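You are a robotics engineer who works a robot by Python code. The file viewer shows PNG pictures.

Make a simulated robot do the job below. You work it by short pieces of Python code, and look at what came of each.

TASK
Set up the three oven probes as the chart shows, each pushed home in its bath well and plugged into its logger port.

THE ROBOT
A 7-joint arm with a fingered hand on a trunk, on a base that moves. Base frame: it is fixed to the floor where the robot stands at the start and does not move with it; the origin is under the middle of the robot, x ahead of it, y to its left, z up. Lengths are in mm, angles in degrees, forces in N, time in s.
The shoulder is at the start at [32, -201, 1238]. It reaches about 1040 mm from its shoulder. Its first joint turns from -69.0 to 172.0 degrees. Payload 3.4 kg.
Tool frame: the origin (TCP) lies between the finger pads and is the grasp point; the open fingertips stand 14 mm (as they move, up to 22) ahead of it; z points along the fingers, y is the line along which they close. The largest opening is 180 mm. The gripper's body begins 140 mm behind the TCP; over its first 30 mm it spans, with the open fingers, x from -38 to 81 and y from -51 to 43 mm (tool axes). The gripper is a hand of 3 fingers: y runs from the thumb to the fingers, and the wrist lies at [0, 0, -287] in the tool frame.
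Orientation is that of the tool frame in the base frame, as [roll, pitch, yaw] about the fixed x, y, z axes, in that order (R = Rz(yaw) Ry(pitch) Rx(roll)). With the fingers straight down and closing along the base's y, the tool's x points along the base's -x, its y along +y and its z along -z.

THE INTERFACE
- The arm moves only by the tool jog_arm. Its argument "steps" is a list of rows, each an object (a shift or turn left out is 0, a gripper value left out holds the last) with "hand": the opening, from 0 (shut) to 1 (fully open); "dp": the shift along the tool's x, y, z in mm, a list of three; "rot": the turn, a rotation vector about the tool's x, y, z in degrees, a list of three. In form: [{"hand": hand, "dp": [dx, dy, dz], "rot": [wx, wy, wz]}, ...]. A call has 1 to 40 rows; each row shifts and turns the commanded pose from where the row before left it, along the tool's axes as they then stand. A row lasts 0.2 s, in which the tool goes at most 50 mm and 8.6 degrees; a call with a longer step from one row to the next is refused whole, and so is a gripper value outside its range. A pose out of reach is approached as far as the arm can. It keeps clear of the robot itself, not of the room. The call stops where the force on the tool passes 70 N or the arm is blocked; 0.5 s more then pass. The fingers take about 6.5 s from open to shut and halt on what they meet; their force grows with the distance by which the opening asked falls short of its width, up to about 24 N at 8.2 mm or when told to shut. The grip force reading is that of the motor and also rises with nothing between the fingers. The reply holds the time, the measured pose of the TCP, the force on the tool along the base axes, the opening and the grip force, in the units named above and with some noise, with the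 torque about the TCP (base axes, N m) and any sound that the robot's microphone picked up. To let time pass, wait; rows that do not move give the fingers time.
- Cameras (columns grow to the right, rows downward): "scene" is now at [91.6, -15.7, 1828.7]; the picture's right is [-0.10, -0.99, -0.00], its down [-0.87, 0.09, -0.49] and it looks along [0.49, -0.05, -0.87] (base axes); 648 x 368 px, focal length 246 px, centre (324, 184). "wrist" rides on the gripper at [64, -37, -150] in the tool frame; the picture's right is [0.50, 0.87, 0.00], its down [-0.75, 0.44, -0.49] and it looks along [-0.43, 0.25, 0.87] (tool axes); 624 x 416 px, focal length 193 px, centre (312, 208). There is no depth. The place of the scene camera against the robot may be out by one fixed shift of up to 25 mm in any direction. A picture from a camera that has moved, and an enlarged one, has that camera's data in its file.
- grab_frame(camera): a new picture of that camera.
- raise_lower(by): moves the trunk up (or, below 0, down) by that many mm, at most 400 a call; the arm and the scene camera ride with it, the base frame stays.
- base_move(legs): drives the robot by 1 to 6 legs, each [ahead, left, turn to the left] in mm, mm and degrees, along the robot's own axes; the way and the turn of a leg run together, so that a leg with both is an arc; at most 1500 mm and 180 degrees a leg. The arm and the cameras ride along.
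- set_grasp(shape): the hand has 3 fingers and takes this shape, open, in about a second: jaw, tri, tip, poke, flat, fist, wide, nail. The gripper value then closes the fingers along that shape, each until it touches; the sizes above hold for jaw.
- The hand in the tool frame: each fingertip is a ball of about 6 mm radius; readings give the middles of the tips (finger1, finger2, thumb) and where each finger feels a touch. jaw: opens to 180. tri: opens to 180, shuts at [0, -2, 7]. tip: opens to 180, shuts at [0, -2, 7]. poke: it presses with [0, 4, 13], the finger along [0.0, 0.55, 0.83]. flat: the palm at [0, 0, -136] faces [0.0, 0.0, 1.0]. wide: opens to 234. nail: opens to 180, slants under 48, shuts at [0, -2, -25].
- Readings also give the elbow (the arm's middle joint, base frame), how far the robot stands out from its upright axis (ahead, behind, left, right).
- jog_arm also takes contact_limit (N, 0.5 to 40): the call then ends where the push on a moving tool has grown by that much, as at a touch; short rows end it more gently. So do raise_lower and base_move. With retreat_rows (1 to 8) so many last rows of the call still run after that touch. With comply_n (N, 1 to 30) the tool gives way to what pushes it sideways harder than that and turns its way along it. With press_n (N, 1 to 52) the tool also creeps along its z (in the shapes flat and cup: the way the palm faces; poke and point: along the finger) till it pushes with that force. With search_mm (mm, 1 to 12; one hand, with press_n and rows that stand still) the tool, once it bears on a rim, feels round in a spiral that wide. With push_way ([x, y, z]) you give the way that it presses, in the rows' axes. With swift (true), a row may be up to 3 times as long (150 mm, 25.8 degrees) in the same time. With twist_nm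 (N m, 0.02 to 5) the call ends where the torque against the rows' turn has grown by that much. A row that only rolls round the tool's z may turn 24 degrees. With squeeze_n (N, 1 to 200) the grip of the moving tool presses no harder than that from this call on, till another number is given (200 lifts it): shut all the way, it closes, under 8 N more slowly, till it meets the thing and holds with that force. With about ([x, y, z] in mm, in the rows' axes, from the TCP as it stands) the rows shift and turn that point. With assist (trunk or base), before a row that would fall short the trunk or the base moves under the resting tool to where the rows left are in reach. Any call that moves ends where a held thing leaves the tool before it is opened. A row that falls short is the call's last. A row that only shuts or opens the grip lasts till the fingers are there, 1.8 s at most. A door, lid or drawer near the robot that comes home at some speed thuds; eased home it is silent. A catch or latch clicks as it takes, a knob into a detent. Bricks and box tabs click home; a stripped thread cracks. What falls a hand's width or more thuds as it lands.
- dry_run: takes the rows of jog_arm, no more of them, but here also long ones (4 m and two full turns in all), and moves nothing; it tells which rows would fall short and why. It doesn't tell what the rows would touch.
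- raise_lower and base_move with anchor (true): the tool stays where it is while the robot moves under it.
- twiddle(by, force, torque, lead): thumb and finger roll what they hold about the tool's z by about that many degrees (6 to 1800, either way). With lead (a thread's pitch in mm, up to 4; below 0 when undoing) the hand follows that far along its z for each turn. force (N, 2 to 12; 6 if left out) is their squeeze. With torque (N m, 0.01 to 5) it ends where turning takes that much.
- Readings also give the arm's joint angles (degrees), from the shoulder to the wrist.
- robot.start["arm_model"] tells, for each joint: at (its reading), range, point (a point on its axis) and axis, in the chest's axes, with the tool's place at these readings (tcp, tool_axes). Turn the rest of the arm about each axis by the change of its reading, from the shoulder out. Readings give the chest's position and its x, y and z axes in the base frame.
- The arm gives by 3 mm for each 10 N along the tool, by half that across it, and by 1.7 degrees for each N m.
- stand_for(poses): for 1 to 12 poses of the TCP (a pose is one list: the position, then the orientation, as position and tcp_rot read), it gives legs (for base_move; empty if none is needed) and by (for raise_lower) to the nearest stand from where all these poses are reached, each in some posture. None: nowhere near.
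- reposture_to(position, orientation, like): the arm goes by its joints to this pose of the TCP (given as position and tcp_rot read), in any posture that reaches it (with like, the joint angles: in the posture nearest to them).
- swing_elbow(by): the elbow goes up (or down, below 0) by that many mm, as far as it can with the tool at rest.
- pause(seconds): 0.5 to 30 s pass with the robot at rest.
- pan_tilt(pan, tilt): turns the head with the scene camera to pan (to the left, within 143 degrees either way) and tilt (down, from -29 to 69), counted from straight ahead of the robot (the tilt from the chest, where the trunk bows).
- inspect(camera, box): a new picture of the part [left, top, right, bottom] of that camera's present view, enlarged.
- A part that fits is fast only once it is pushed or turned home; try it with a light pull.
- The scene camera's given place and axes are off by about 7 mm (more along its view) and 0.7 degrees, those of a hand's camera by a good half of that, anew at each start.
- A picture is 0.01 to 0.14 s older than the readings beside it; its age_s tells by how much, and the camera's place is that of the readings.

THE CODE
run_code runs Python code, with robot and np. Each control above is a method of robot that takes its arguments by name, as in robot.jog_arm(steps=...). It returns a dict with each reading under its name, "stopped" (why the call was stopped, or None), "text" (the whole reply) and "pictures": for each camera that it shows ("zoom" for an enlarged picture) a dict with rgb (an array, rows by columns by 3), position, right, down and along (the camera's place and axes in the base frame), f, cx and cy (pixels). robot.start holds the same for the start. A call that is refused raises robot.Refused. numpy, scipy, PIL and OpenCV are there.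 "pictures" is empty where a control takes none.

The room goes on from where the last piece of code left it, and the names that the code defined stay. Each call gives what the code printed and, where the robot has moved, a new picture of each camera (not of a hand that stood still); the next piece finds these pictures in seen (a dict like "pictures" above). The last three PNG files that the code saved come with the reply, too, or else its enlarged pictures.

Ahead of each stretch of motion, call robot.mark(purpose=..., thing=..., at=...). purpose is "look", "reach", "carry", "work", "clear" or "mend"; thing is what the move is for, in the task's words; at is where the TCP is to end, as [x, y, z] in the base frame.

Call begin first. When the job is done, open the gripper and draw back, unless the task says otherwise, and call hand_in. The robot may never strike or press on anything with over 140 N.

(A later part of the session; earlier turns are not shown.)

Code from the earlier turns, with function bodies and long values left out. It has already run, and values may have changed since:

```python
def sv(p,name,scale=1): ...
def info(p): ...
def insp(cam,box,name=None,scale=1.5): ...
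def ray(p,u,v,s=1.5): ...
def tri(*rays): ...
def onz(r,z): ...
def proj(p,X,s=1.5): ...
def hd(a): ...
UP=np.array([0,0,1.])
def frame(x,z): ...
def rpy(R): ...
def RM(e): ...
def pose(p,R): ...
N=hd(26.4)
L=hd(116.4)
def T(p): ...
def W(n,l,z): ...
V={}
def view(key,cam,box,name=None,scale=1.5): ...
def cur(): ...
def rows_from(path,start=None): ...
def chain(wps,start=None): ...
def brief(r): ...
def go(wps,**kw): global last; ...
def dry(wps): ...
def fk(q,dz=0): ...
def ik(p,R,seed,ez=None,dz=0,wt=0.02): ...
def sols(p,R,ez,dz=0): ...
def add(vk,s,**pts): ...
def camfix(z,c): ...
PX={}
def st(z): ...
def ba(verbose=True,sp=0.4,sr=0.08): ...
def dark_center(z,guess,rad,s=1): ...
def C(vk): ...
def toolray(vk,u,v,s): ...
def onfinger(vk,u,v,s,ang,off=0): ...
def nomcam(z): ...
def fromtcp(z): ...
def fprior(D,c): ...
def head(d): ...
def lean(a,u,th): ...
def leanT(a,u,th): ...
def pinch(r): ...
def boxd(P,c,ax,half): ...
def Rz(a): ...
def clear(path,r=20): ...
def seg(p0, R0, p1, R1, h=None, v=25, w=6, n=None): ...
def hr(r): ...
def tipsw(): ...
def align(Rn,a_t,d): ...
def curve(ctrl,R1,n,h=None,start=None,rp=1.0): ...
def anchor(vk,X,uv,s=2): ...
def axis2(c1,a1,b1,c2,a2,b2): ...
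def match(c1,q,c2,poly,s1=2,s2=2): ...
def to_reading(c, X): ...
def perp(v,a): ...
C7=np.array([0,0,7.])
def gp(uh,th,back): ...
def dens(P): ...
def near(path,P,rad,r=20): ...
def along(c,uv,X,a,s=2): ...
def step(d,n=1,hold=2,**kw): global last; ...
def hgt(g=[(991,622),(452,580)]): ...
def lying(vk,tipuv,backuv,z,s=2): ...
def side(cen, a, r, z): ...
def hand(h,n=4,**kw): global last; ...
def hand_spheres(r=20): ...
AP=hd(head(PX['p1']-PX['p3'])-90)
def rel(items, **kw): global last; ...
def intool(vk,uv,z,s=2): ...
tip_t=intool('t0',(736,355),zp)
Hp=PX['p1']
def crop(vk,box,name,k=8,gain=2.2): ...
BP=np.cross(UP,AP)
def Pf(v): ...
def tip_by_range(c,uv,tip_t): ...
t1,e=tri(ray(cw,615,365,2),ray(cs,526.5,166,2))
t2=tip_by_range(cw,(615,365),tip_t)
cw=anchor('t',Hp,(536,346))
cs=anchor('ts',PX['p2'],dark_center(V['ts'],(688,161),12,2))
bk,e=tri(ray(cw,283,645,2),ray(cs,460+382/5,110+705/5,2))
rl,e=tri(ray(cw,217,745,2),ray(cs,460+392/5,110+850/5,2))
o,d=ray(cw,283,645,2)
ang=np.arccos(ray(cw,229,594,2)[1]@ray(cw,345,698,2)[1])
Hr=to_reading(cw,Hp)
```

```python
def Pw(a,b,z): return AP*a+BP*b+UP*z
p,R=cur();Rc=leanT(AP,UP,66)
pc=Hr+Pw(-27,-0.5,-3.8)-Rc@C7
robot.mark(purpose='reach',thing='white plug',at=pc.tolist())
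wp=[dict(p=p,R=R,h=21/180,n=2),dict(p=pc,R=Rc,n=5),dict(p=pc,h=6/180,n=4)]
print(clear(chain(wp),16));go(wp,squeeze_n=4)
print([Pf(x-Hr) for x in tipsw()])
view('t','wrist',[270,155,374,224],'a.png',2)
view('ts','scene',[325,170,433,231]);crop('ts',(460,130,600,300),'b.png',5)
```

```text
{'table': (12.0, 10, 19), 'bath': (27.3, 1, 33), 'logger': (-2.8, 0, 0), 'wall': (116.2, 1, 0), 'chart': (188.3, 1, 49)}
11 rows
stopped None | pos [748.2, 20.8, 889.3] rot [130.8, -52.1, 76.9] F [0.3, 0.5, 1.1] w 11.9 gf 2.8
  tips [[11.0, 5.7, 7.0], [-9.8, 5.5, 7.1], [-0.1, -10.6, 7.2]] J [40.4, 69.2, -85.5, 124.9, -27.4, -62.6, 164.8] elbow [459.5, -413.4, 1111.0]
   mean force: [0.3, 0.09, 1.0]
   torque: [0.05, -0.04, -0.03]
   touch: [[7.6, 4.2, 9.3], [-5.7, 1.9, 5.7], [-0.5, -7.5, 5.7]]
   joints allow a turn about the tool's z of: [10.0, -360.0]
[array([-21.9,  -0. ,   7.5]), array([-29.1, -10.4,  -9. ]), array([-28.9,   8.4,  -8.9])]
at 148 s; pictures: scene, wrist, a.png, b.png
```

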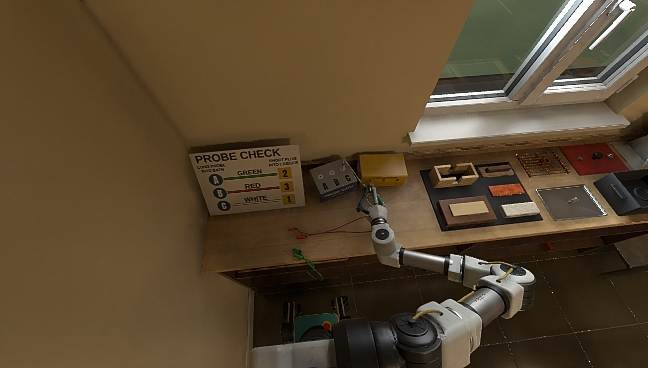

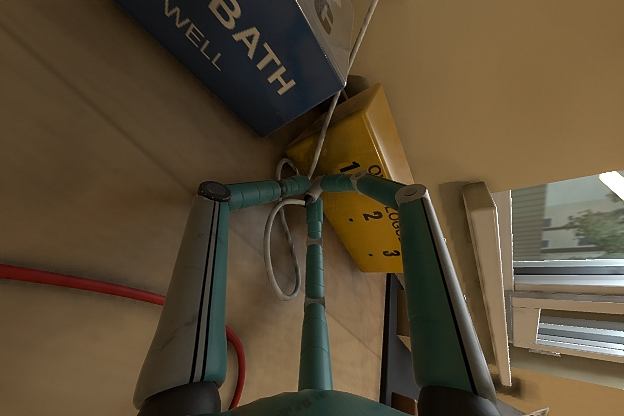

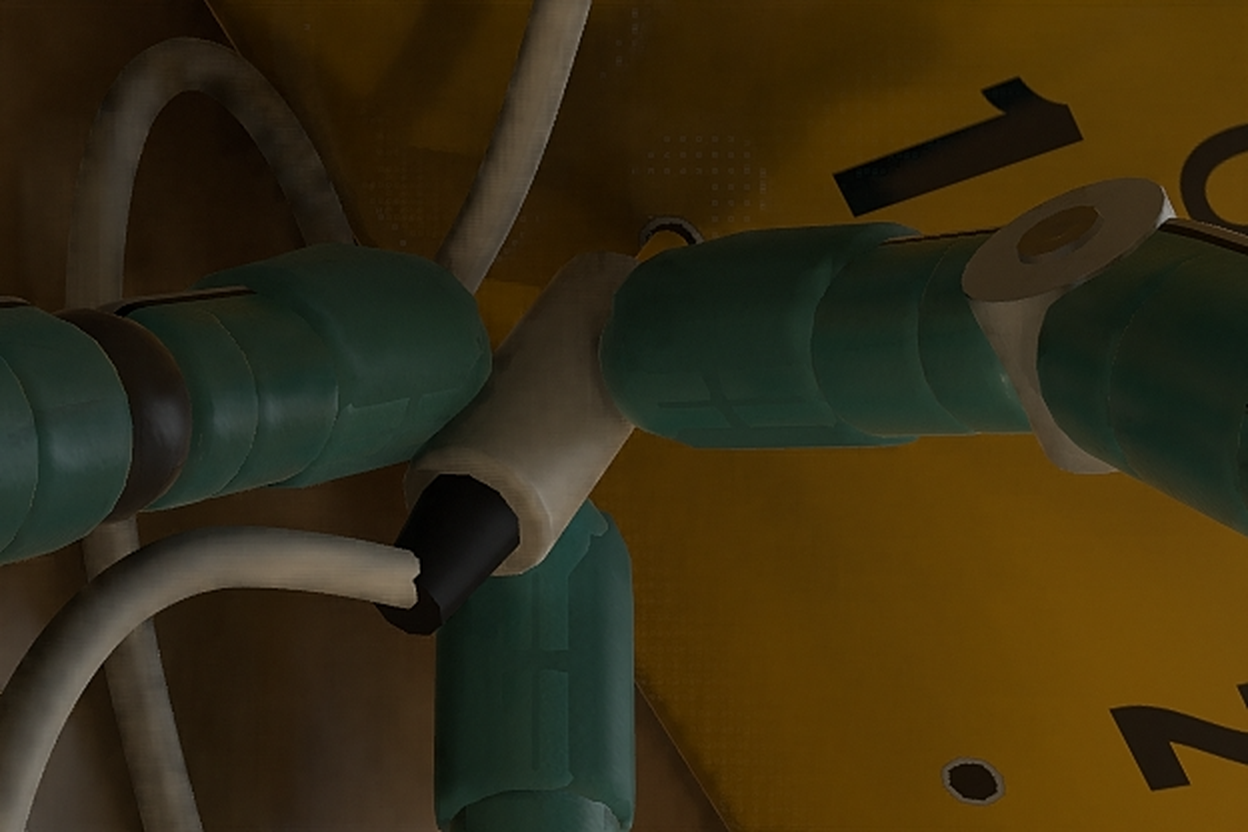

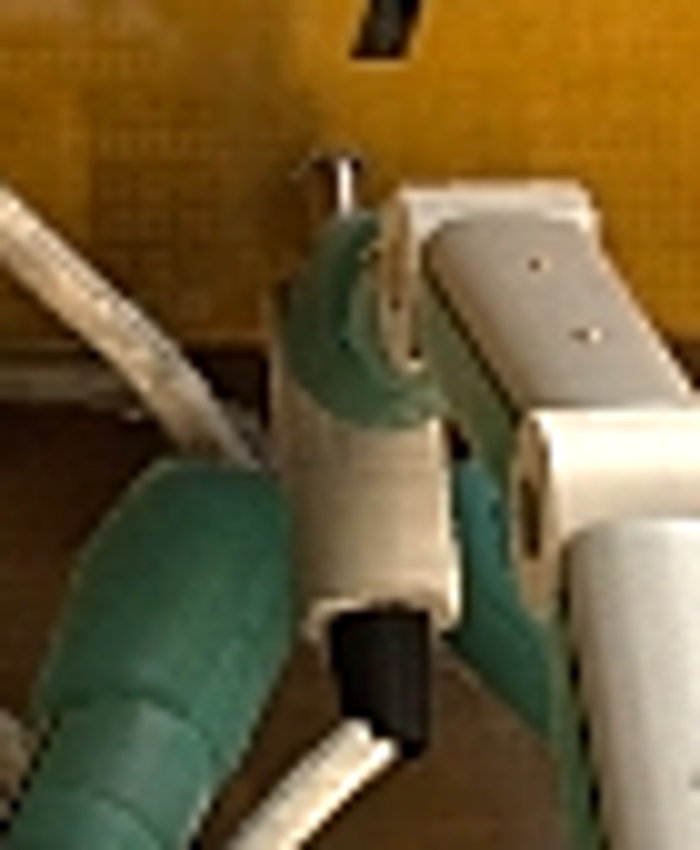

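```python
cw=anchor('t',Hp,(672,245));cs=anchor('ts',PX['p2'],dark_center(V['ts'],(688,161),12,2))
bk,e=tri(ray(cw,477,512,2),ray(cs,460+382/5,130+615/5,2));print('back',Pf(bk-Hp),e)
o=Pf(bk-Hp)*0.8
robot.mark(purpose='work',thing='white plug',at=(cur()[0]+Pw(8,-o[1],-o[2])).tolist())
rel([(Pw(0,-o[1],-o[2]),3,2),(AP*14,10,None),(0,2,None)],squeeze_n=8,contact_limit=13)
view('t','wrist',[270,155,374,224],'a.png',2)
view('ts','scene',[325,170,433,231]);crop('ts',(460,110,600,280),'b.png',5)
```

```text
back [-35.1  -0.3  -4.2] [0.1, 0.1]
stopped None | pos [756.9, 24.1, 891.8] rot [131.0, -52.2, 76.7] F [-10.4, -4.4, 2.0] w 11.0 gf 7.7
  tips [[7.4, 5.9, 6.9], [-10.8, 3.1, 7.3], [-0.5, -10.9, 6.5]] J [41.1, 68.7, -84.7, 124.1, -25.7, -61.7, 163.8] elbow [461.6, -407.5, 1110.1]
   mean force: [-10.19, -4.12, 2.03]
   torque: [0.0, 0.03, -0.01]
   touch: [[4.6, 4.0, 9.3], [-7.1, 1.3, 6.5], [-0.6, -7.8, 6.3]]
   joints allow a turn about the tool's z of: [10.0, -360.0]
at 151 s; pictures: scene, wrist, a.png, b.png
```

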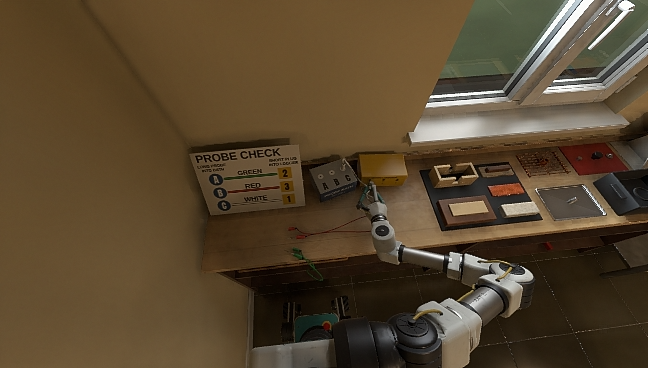

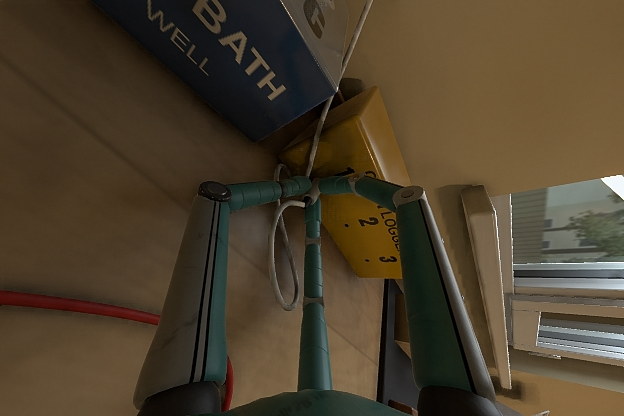

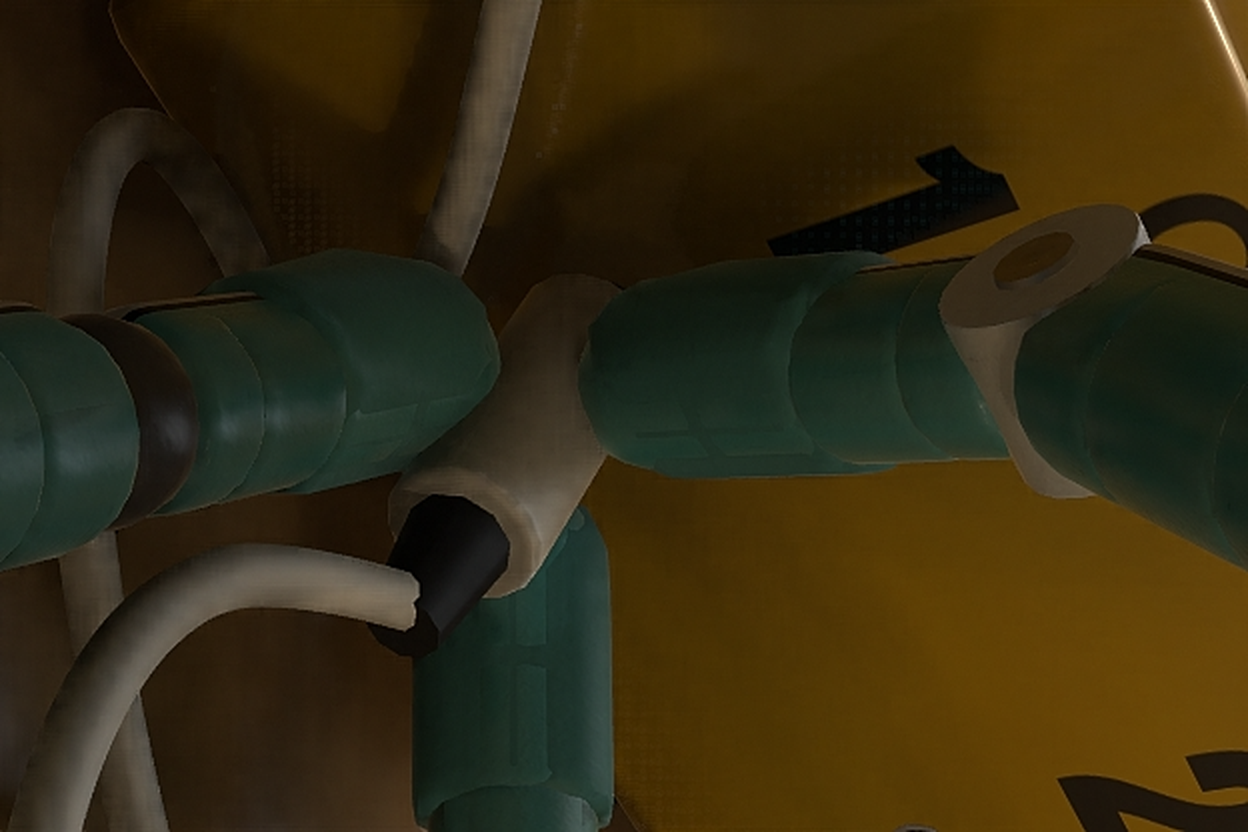

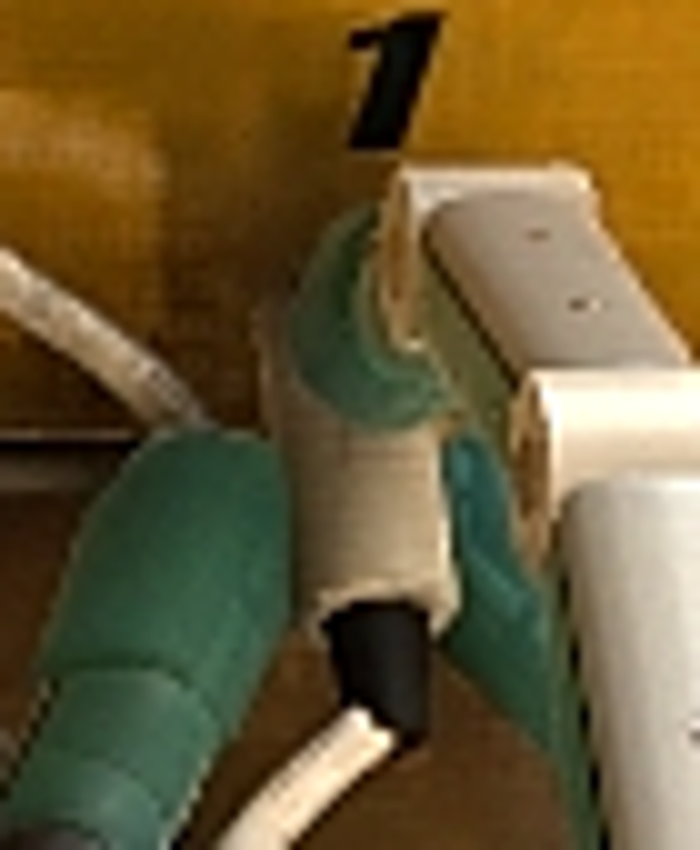

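```python
cw=anchor('t',PX['p2'],(920,848));cs=anchor('ts',PX['p2'],dark_center(V['ts'],(688,161),12,2))
bk,e=tri(ray(cw,463,534,2),ray(cs,460+382/5,110+608/5,2));print('back',Pf(bk-Hp),e)
rel([(Pw(4,0,1.2),3,None),(0,2,None)],squeeze_n=9)
view('t','wrist',[270,160,374,229],'a.png',2)
view('ts','scene',[325,170,433,231]);crop('ts',(460,110,600,280),'b.png',5)
```

```text
back [-28.6  -0.7  -1.5] [0.0, 0.0]
stopped None | pos [760.2, 26.2, 893.7] rot [131.0, -52.1, 76.8] F [-11.8, -3.7, 2.1] w 11.8 gf 9.4
  tips [[6.7, 6.3, 5.5], [-10.8, 3.1, 7.3], [-0.6, -10.2, 6.0]] J [41.4, 68.4, -84.4, 123.6, -25.2, -61.4, 163.4] elbow [461.0, -408.8, 1109.0]
   mean force: [-10.21, -4.46, 1.96]
   torque: [-0.01, 0.03, -0.03]
   touch: [[4.5, 4.5, 7.9], [-7.2, 0.8, 6.7], [-1.0, -6.7, 6.0]]
   joints allow a turn about the tool's z of: [10.0, -360.0]
   heard: snap
at 152 s; pictures: scene, wrist, a.png, b.png
```

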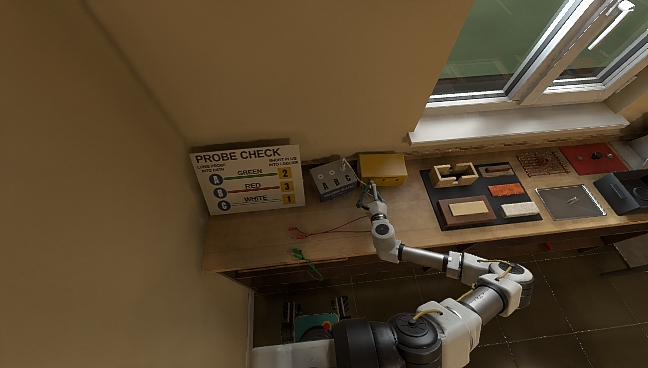

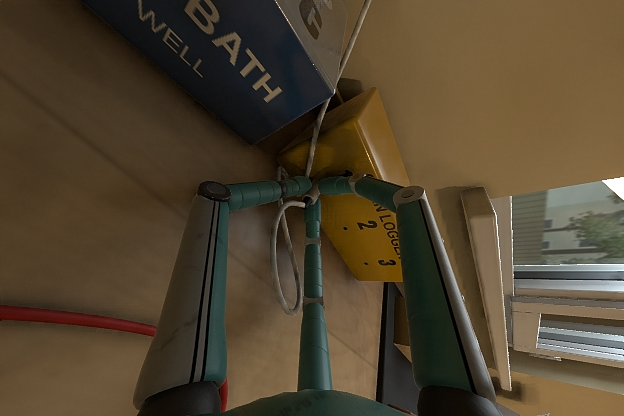

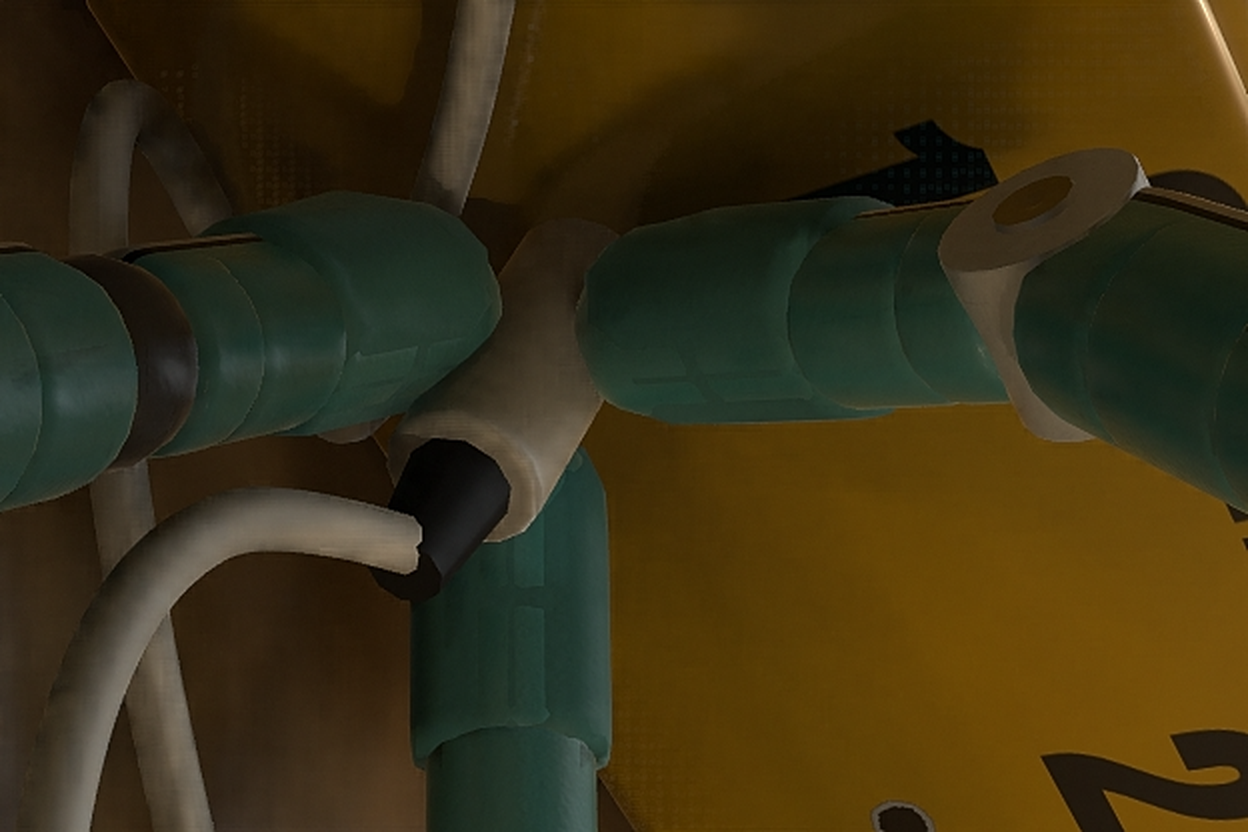

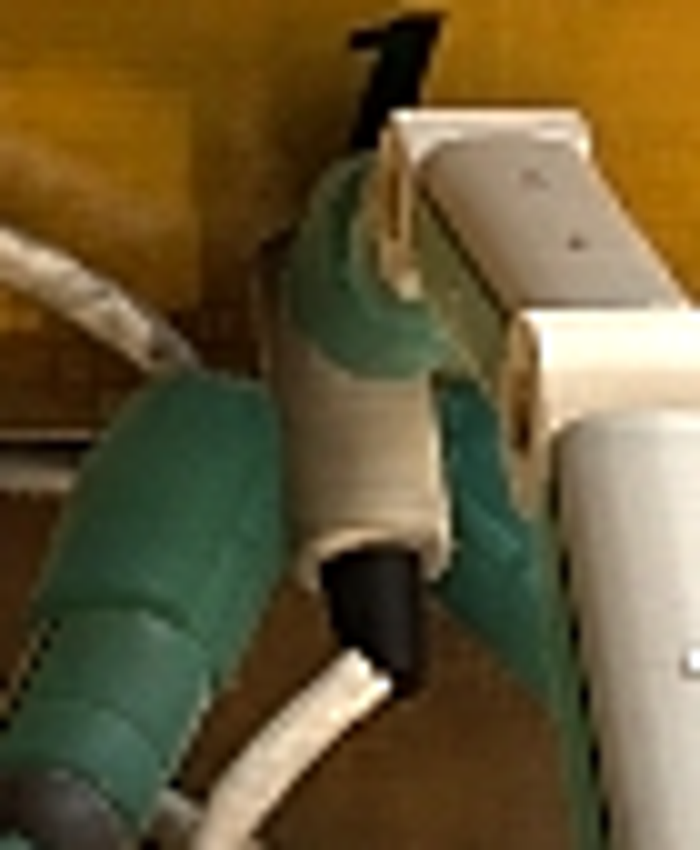

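```python
def check(a,extra=3):
    F=-step(a*extra,n=2,hold=2)@a
    F=-step(-a*max(F-2,1)*0.55,n=3,hold=2)@a
    for i in range(7):
        if F<-1.2: break
        F=-step(-a*max(1.0,F*0.55),hold=3)@a
    print('pull',-F);return F<-1.2
ok=check(AP)
view('t','wrist',[270,160,374,229],'a.png',2)
view('ts','scene',[300,160,430,240],'b.png',2)
```

```text
[ 694.7 -314.7  893.6] F [-13.63, -5.69, 2.12] gf 9.0 w 12.5 None None
[ 694.  -315.3  895. ] F [-3.89, -0.95, 0.99] gf 8.9 w 12.0 None None
[ 692.7 -314.6  893.6] F [-0.13, 0.97, 0.96] gf 9.1 w 11.5 None None
[ 692.4 -314.6  893.4] F [2.03, 1.17, 1.38] gf 8.8 w 11.2 None None
pull 2.316529008450483
at 156 s; pictures: scene, wrist, a.png, b.png
```

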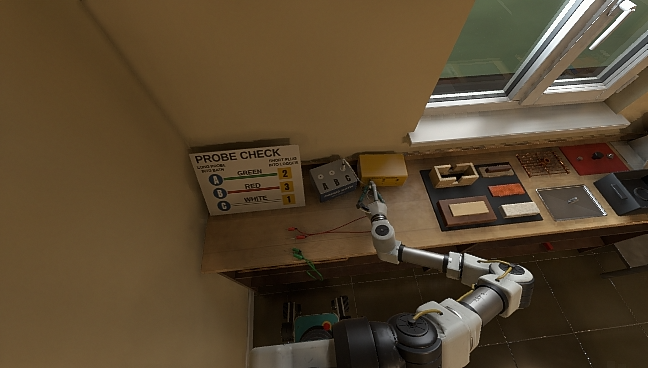

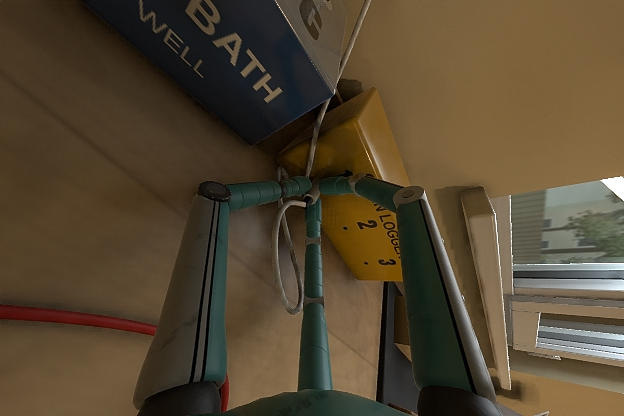

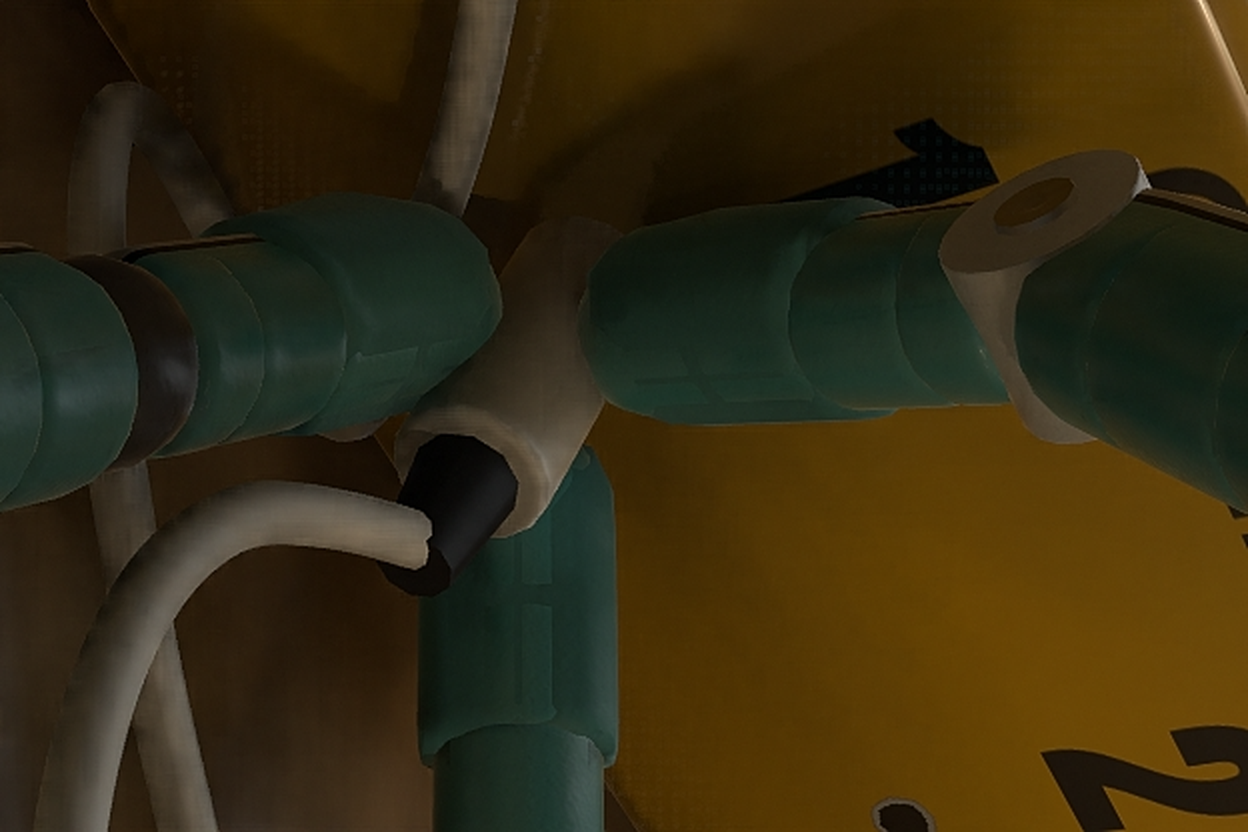

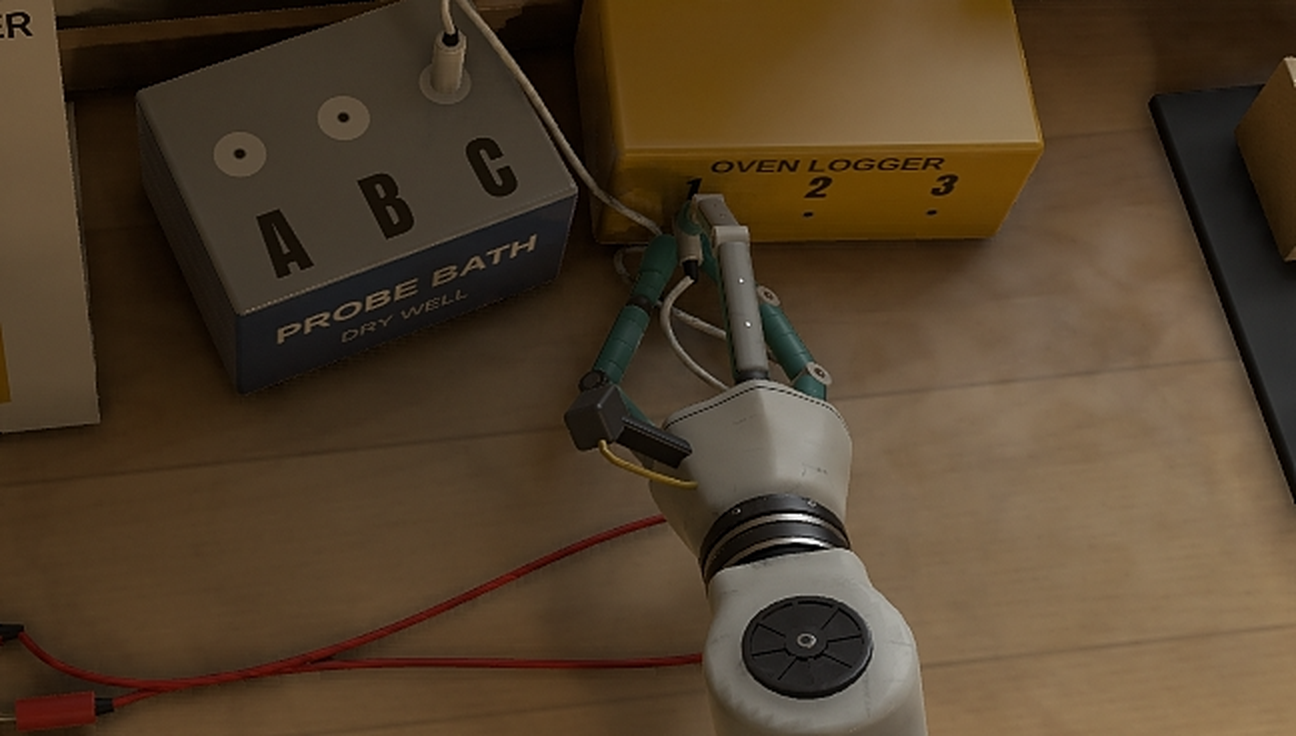

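```python
robot.mark(purpose='clear',thing='white plug',at=(cur()[0]+Pw(-20,0,50)).tolist())
rel([(AP*1.0,1,26),(0,2,None),(Pw(-4,0,10),2,None),(Pw(-16,0,40),3,None)],squeeze_n=2.7)
zc=865.8
rb,ra=lying('w6',(615,735),(737,510),zc)
print([T(onz(ray(C('w6'),*q,2),862)) for q in [(570,537),(620,533),(660,517),(700,488),(740,440),(775,390)]])
TH=56
Rr=leanT(ra,UP,TH);pin=rb+ra*11.5;pin[2]=867.5;tg=pin-Rr@pinch(17.5)
p,R=cur()
wp=curve([p+Pw(-30,80,30),tg+UP*70+N*40,tg+UP*20],Rr,20,rp=0.8)
print(clear(chain(wp)));dry(wp)
view('ts','scene',[270,160,410,270],'b.png',2)
```

```text
stopped None | pos [742.0, 18.0, 942.5] rot [131.0, -52.2, 76.8] F [-0.7, -0.6, 0.6] w 25.4 gf 0.2
  tips [[17.6, 10.6, 8.6], [-16.8, 9.8, 8.2], [-0.2, -20.2, 7.2]] J [43.6, 72.8, -83.8, 132.7, -21.0, -65.3, 159.9] elbow [458.2, -422.9, 1133.8]
   torque: [-0.02, 0.0, 0.01]
   joints allow a turn about the tool's z of: [10.0, -350.0]
w6 tip [505.2  62.6 865.8] back [506.5 -15.7 865.8] len 78.3 head 117.4
[array([543. ,  15.7, 862. ]), array([531.5,   8. , 862. ]), array([524.1,  -1.5, 862. ]), array([518.3, -14. , 862. ]), array([515.2, -30.9, 862. ]), array([513.5, -47. , 862. ])]
{'table': (20.5, 19, 15), 'bath': (26.3, 3, 0), 'logger': (23.2, 0, 0), 'wall': (137.4, 0, 0), 'chart': (80.0, 11, 15)}
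every row is in reach
fingertips at the last pose, as now bent (base frame): [[449.0, 238.0, 912.0], [472.0, 231.0, 887.0], [441.0, 215.0, 887.0]]
at 158 s; pictures: scene, wrist, b.png
```

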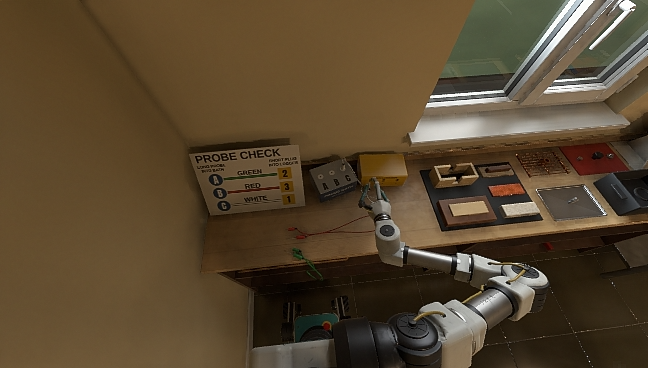

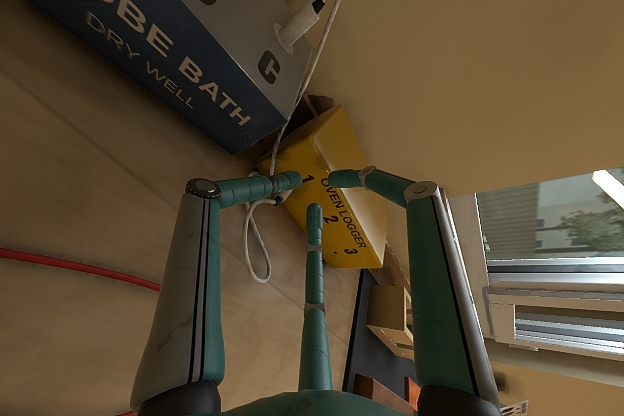

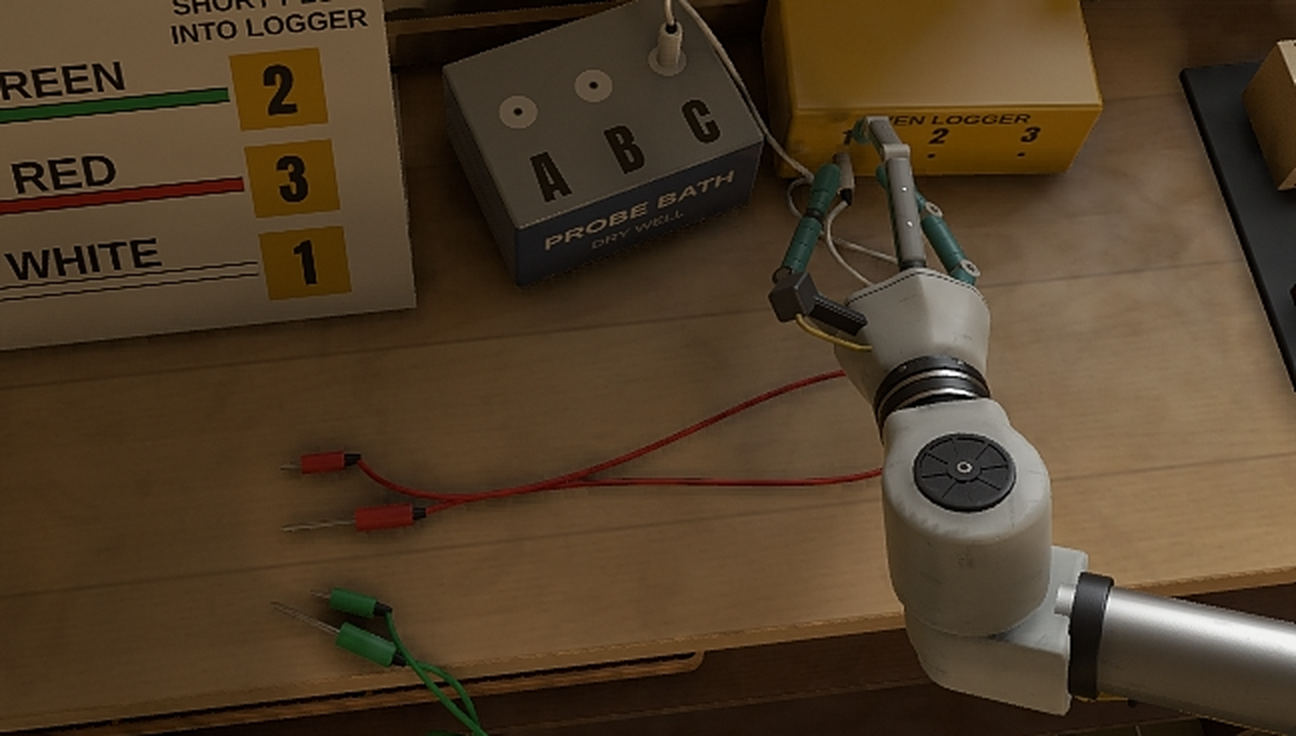

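```python
robot.mark(purpose='reach',thing='red probe',at=tg.tolist())
wp=curve([p+Pw(-30,80,30),tg+UP*70+N*40,tg+UP*16+L*5],Rr,20,rp=0.8,h=23/180)
go(wp)
view('t','wrist',[260,145,384,235],'a.png',2)
view('ts','scene',[270,200,378,261],'b.png',2)
view('ts2','scene',[325,170,433,231],'c.png',2)
```

```text
20 rows
stopped None | pos [455.7, 227.7, 896.4] rot [143.2, -46.0, 163.3] F [-0.6, 0.6, 0.9] w 22.7 gf 0.2
  tips [[14.9, 9.5, 6.8], [-15.7, 8.9, 7.0], [-0.1, -18.0, 7.4]] J [77.2, 58.5, -100.9, 131.8, 97.0, -26.0, 24.8] elbow [542.7, -330.2, 1176.5]
   torque: [-0.03, 0.0, 0.01]
   joints allow a turn about the tool's z of: [200.0, -190.0]
at 163 s; pictures: scene, wrist, a.png, b.png, c.png
```

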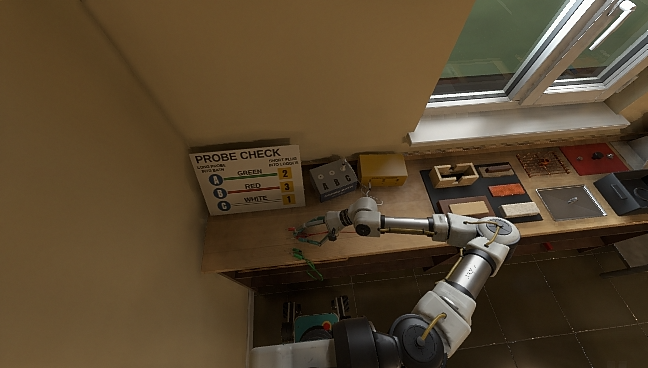

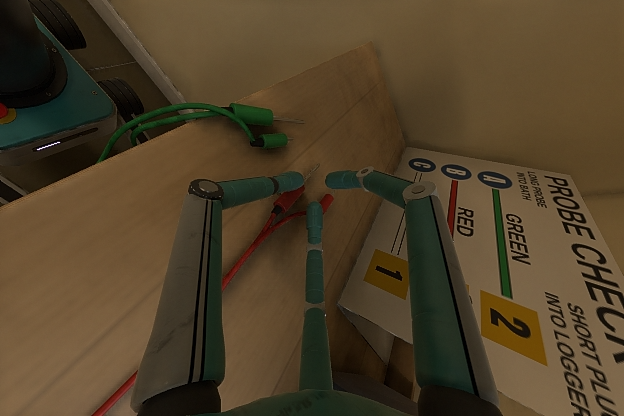

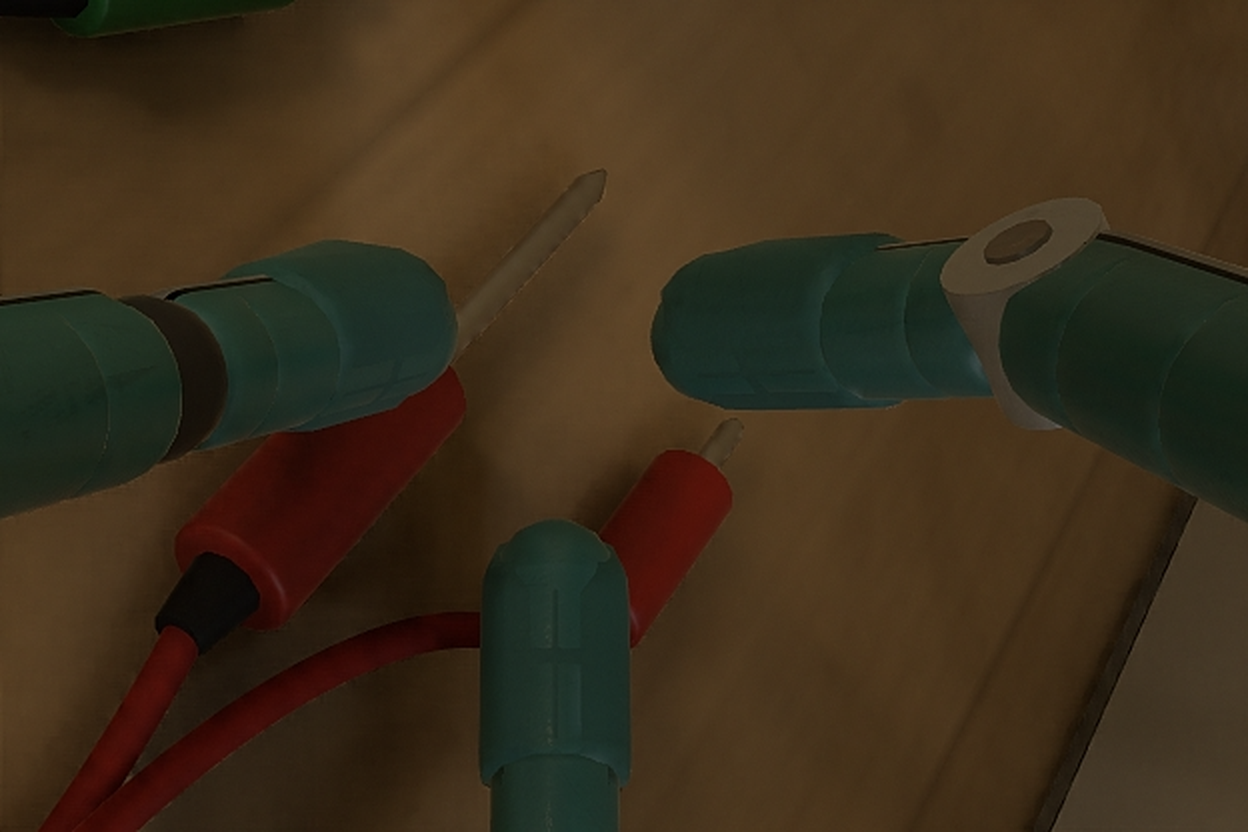

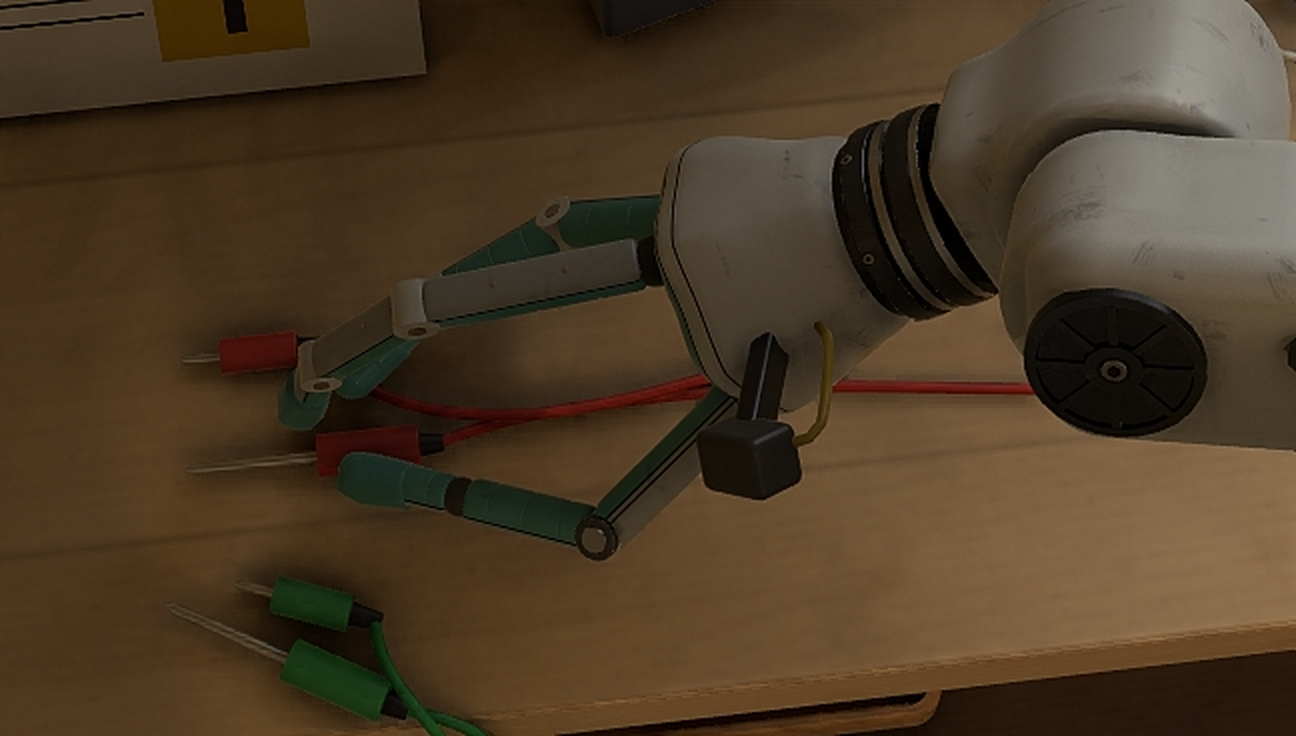

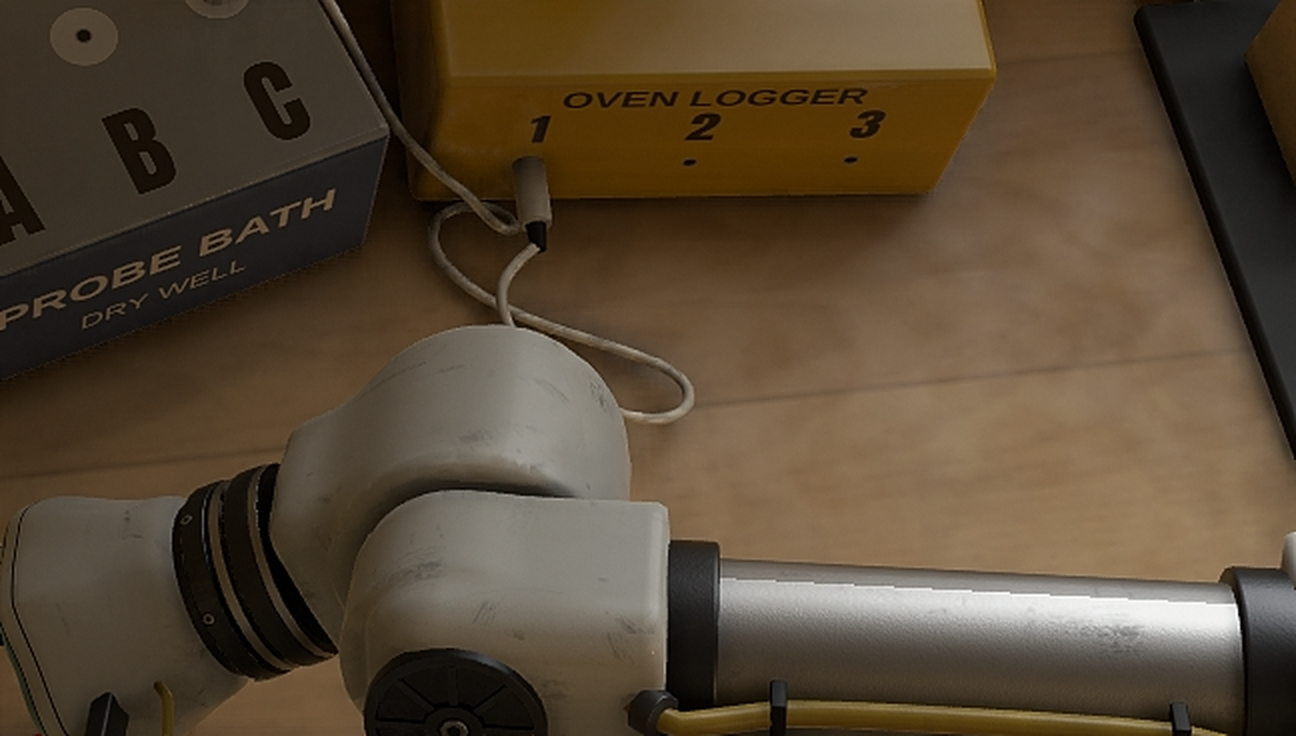

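```python
rb,ra=lying('t',(604,170),(229,578),zc)
print([T(x) for x in tipsw()])
for q in [(470,628),(380,645),(290,692)]:
    X,e=match(C('t'),q,C('w6'),[(570,537),(620,533),(660,517),(700,488),(740,440),(775,390)]);print(T(X),e)
def at(pin,R,r=17.8): return dict(p=np.array(pin)-R@pinch(r),R=R)
b=rb.copy();b[2]=0
go([dict(at(b+ra*16+UP*872.5,Rr),n=3),dict(at(b+ra*16-N*6+UP*871,Rr),n=3),dict(at(b+ra*13-N*15+UP*870,Rr),n=4),dict(at(b+ra*11-N*13+UP*869.5,Rr),n=2),dict(at(b+ra*11-N*13+UP*863,Rr),v=0.6)],contact_limit=2.5)
print([T(x) for x in tipsw()])
view('t','wrist',[260,145,374,225],'a.png',2)
view('ts','scene',[270,200,378,261],'b.png',2)
```

```text
t tip [506.   63.9 865.8] back [506.5 -15.6 865.8] len 79.5 head 116.7
[array([510. ,  16.8, 907.3]), array([525. ,   2.3, 884.9]), array([493.9,   2.2, 884.7])]
[531.4   5.3 867. ] 0.0
[523.5  -6.5 868. ] 0.1
[518.4 -20.  869.4] 0.2
23 rows
stopped stopped in row 17: the force on the tool changed by as much as was asked; the commanded pose now lies on the row's line, as far along as the tool got | pos [444.1, 213.7, 881.8] rot [143.2, -45.8, 163.3] F [0.0, -0.3, 1.7] w 22.3 gf 0.0
  tips [[14.9, 9.5, 6.8], [-14.8, 9.1, 6.7], [-0.1, -18.0, 7.4]] J [74.8, 60.2, -101.9, 133.2, 94.0, -24.8, 24.5] elbow [537.4, -343.5, 1168.6]
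   torque: [0.05, -0.02, 0.03]
   joints allow a turn about the tool's z of: [200.0, -190.0]
   stopped in row 17: the force on the tool changed by as much as was asked; the commanded pose now lies on the row's line, as far along as the tool got
[array([493.3,   9.5, 892.7]), array([508.1,  -4.9, 871.2]), array([477.3,  -5.2, 870.1])]
at 167 s; pictures: scene, wrist, a.png, b.png
```

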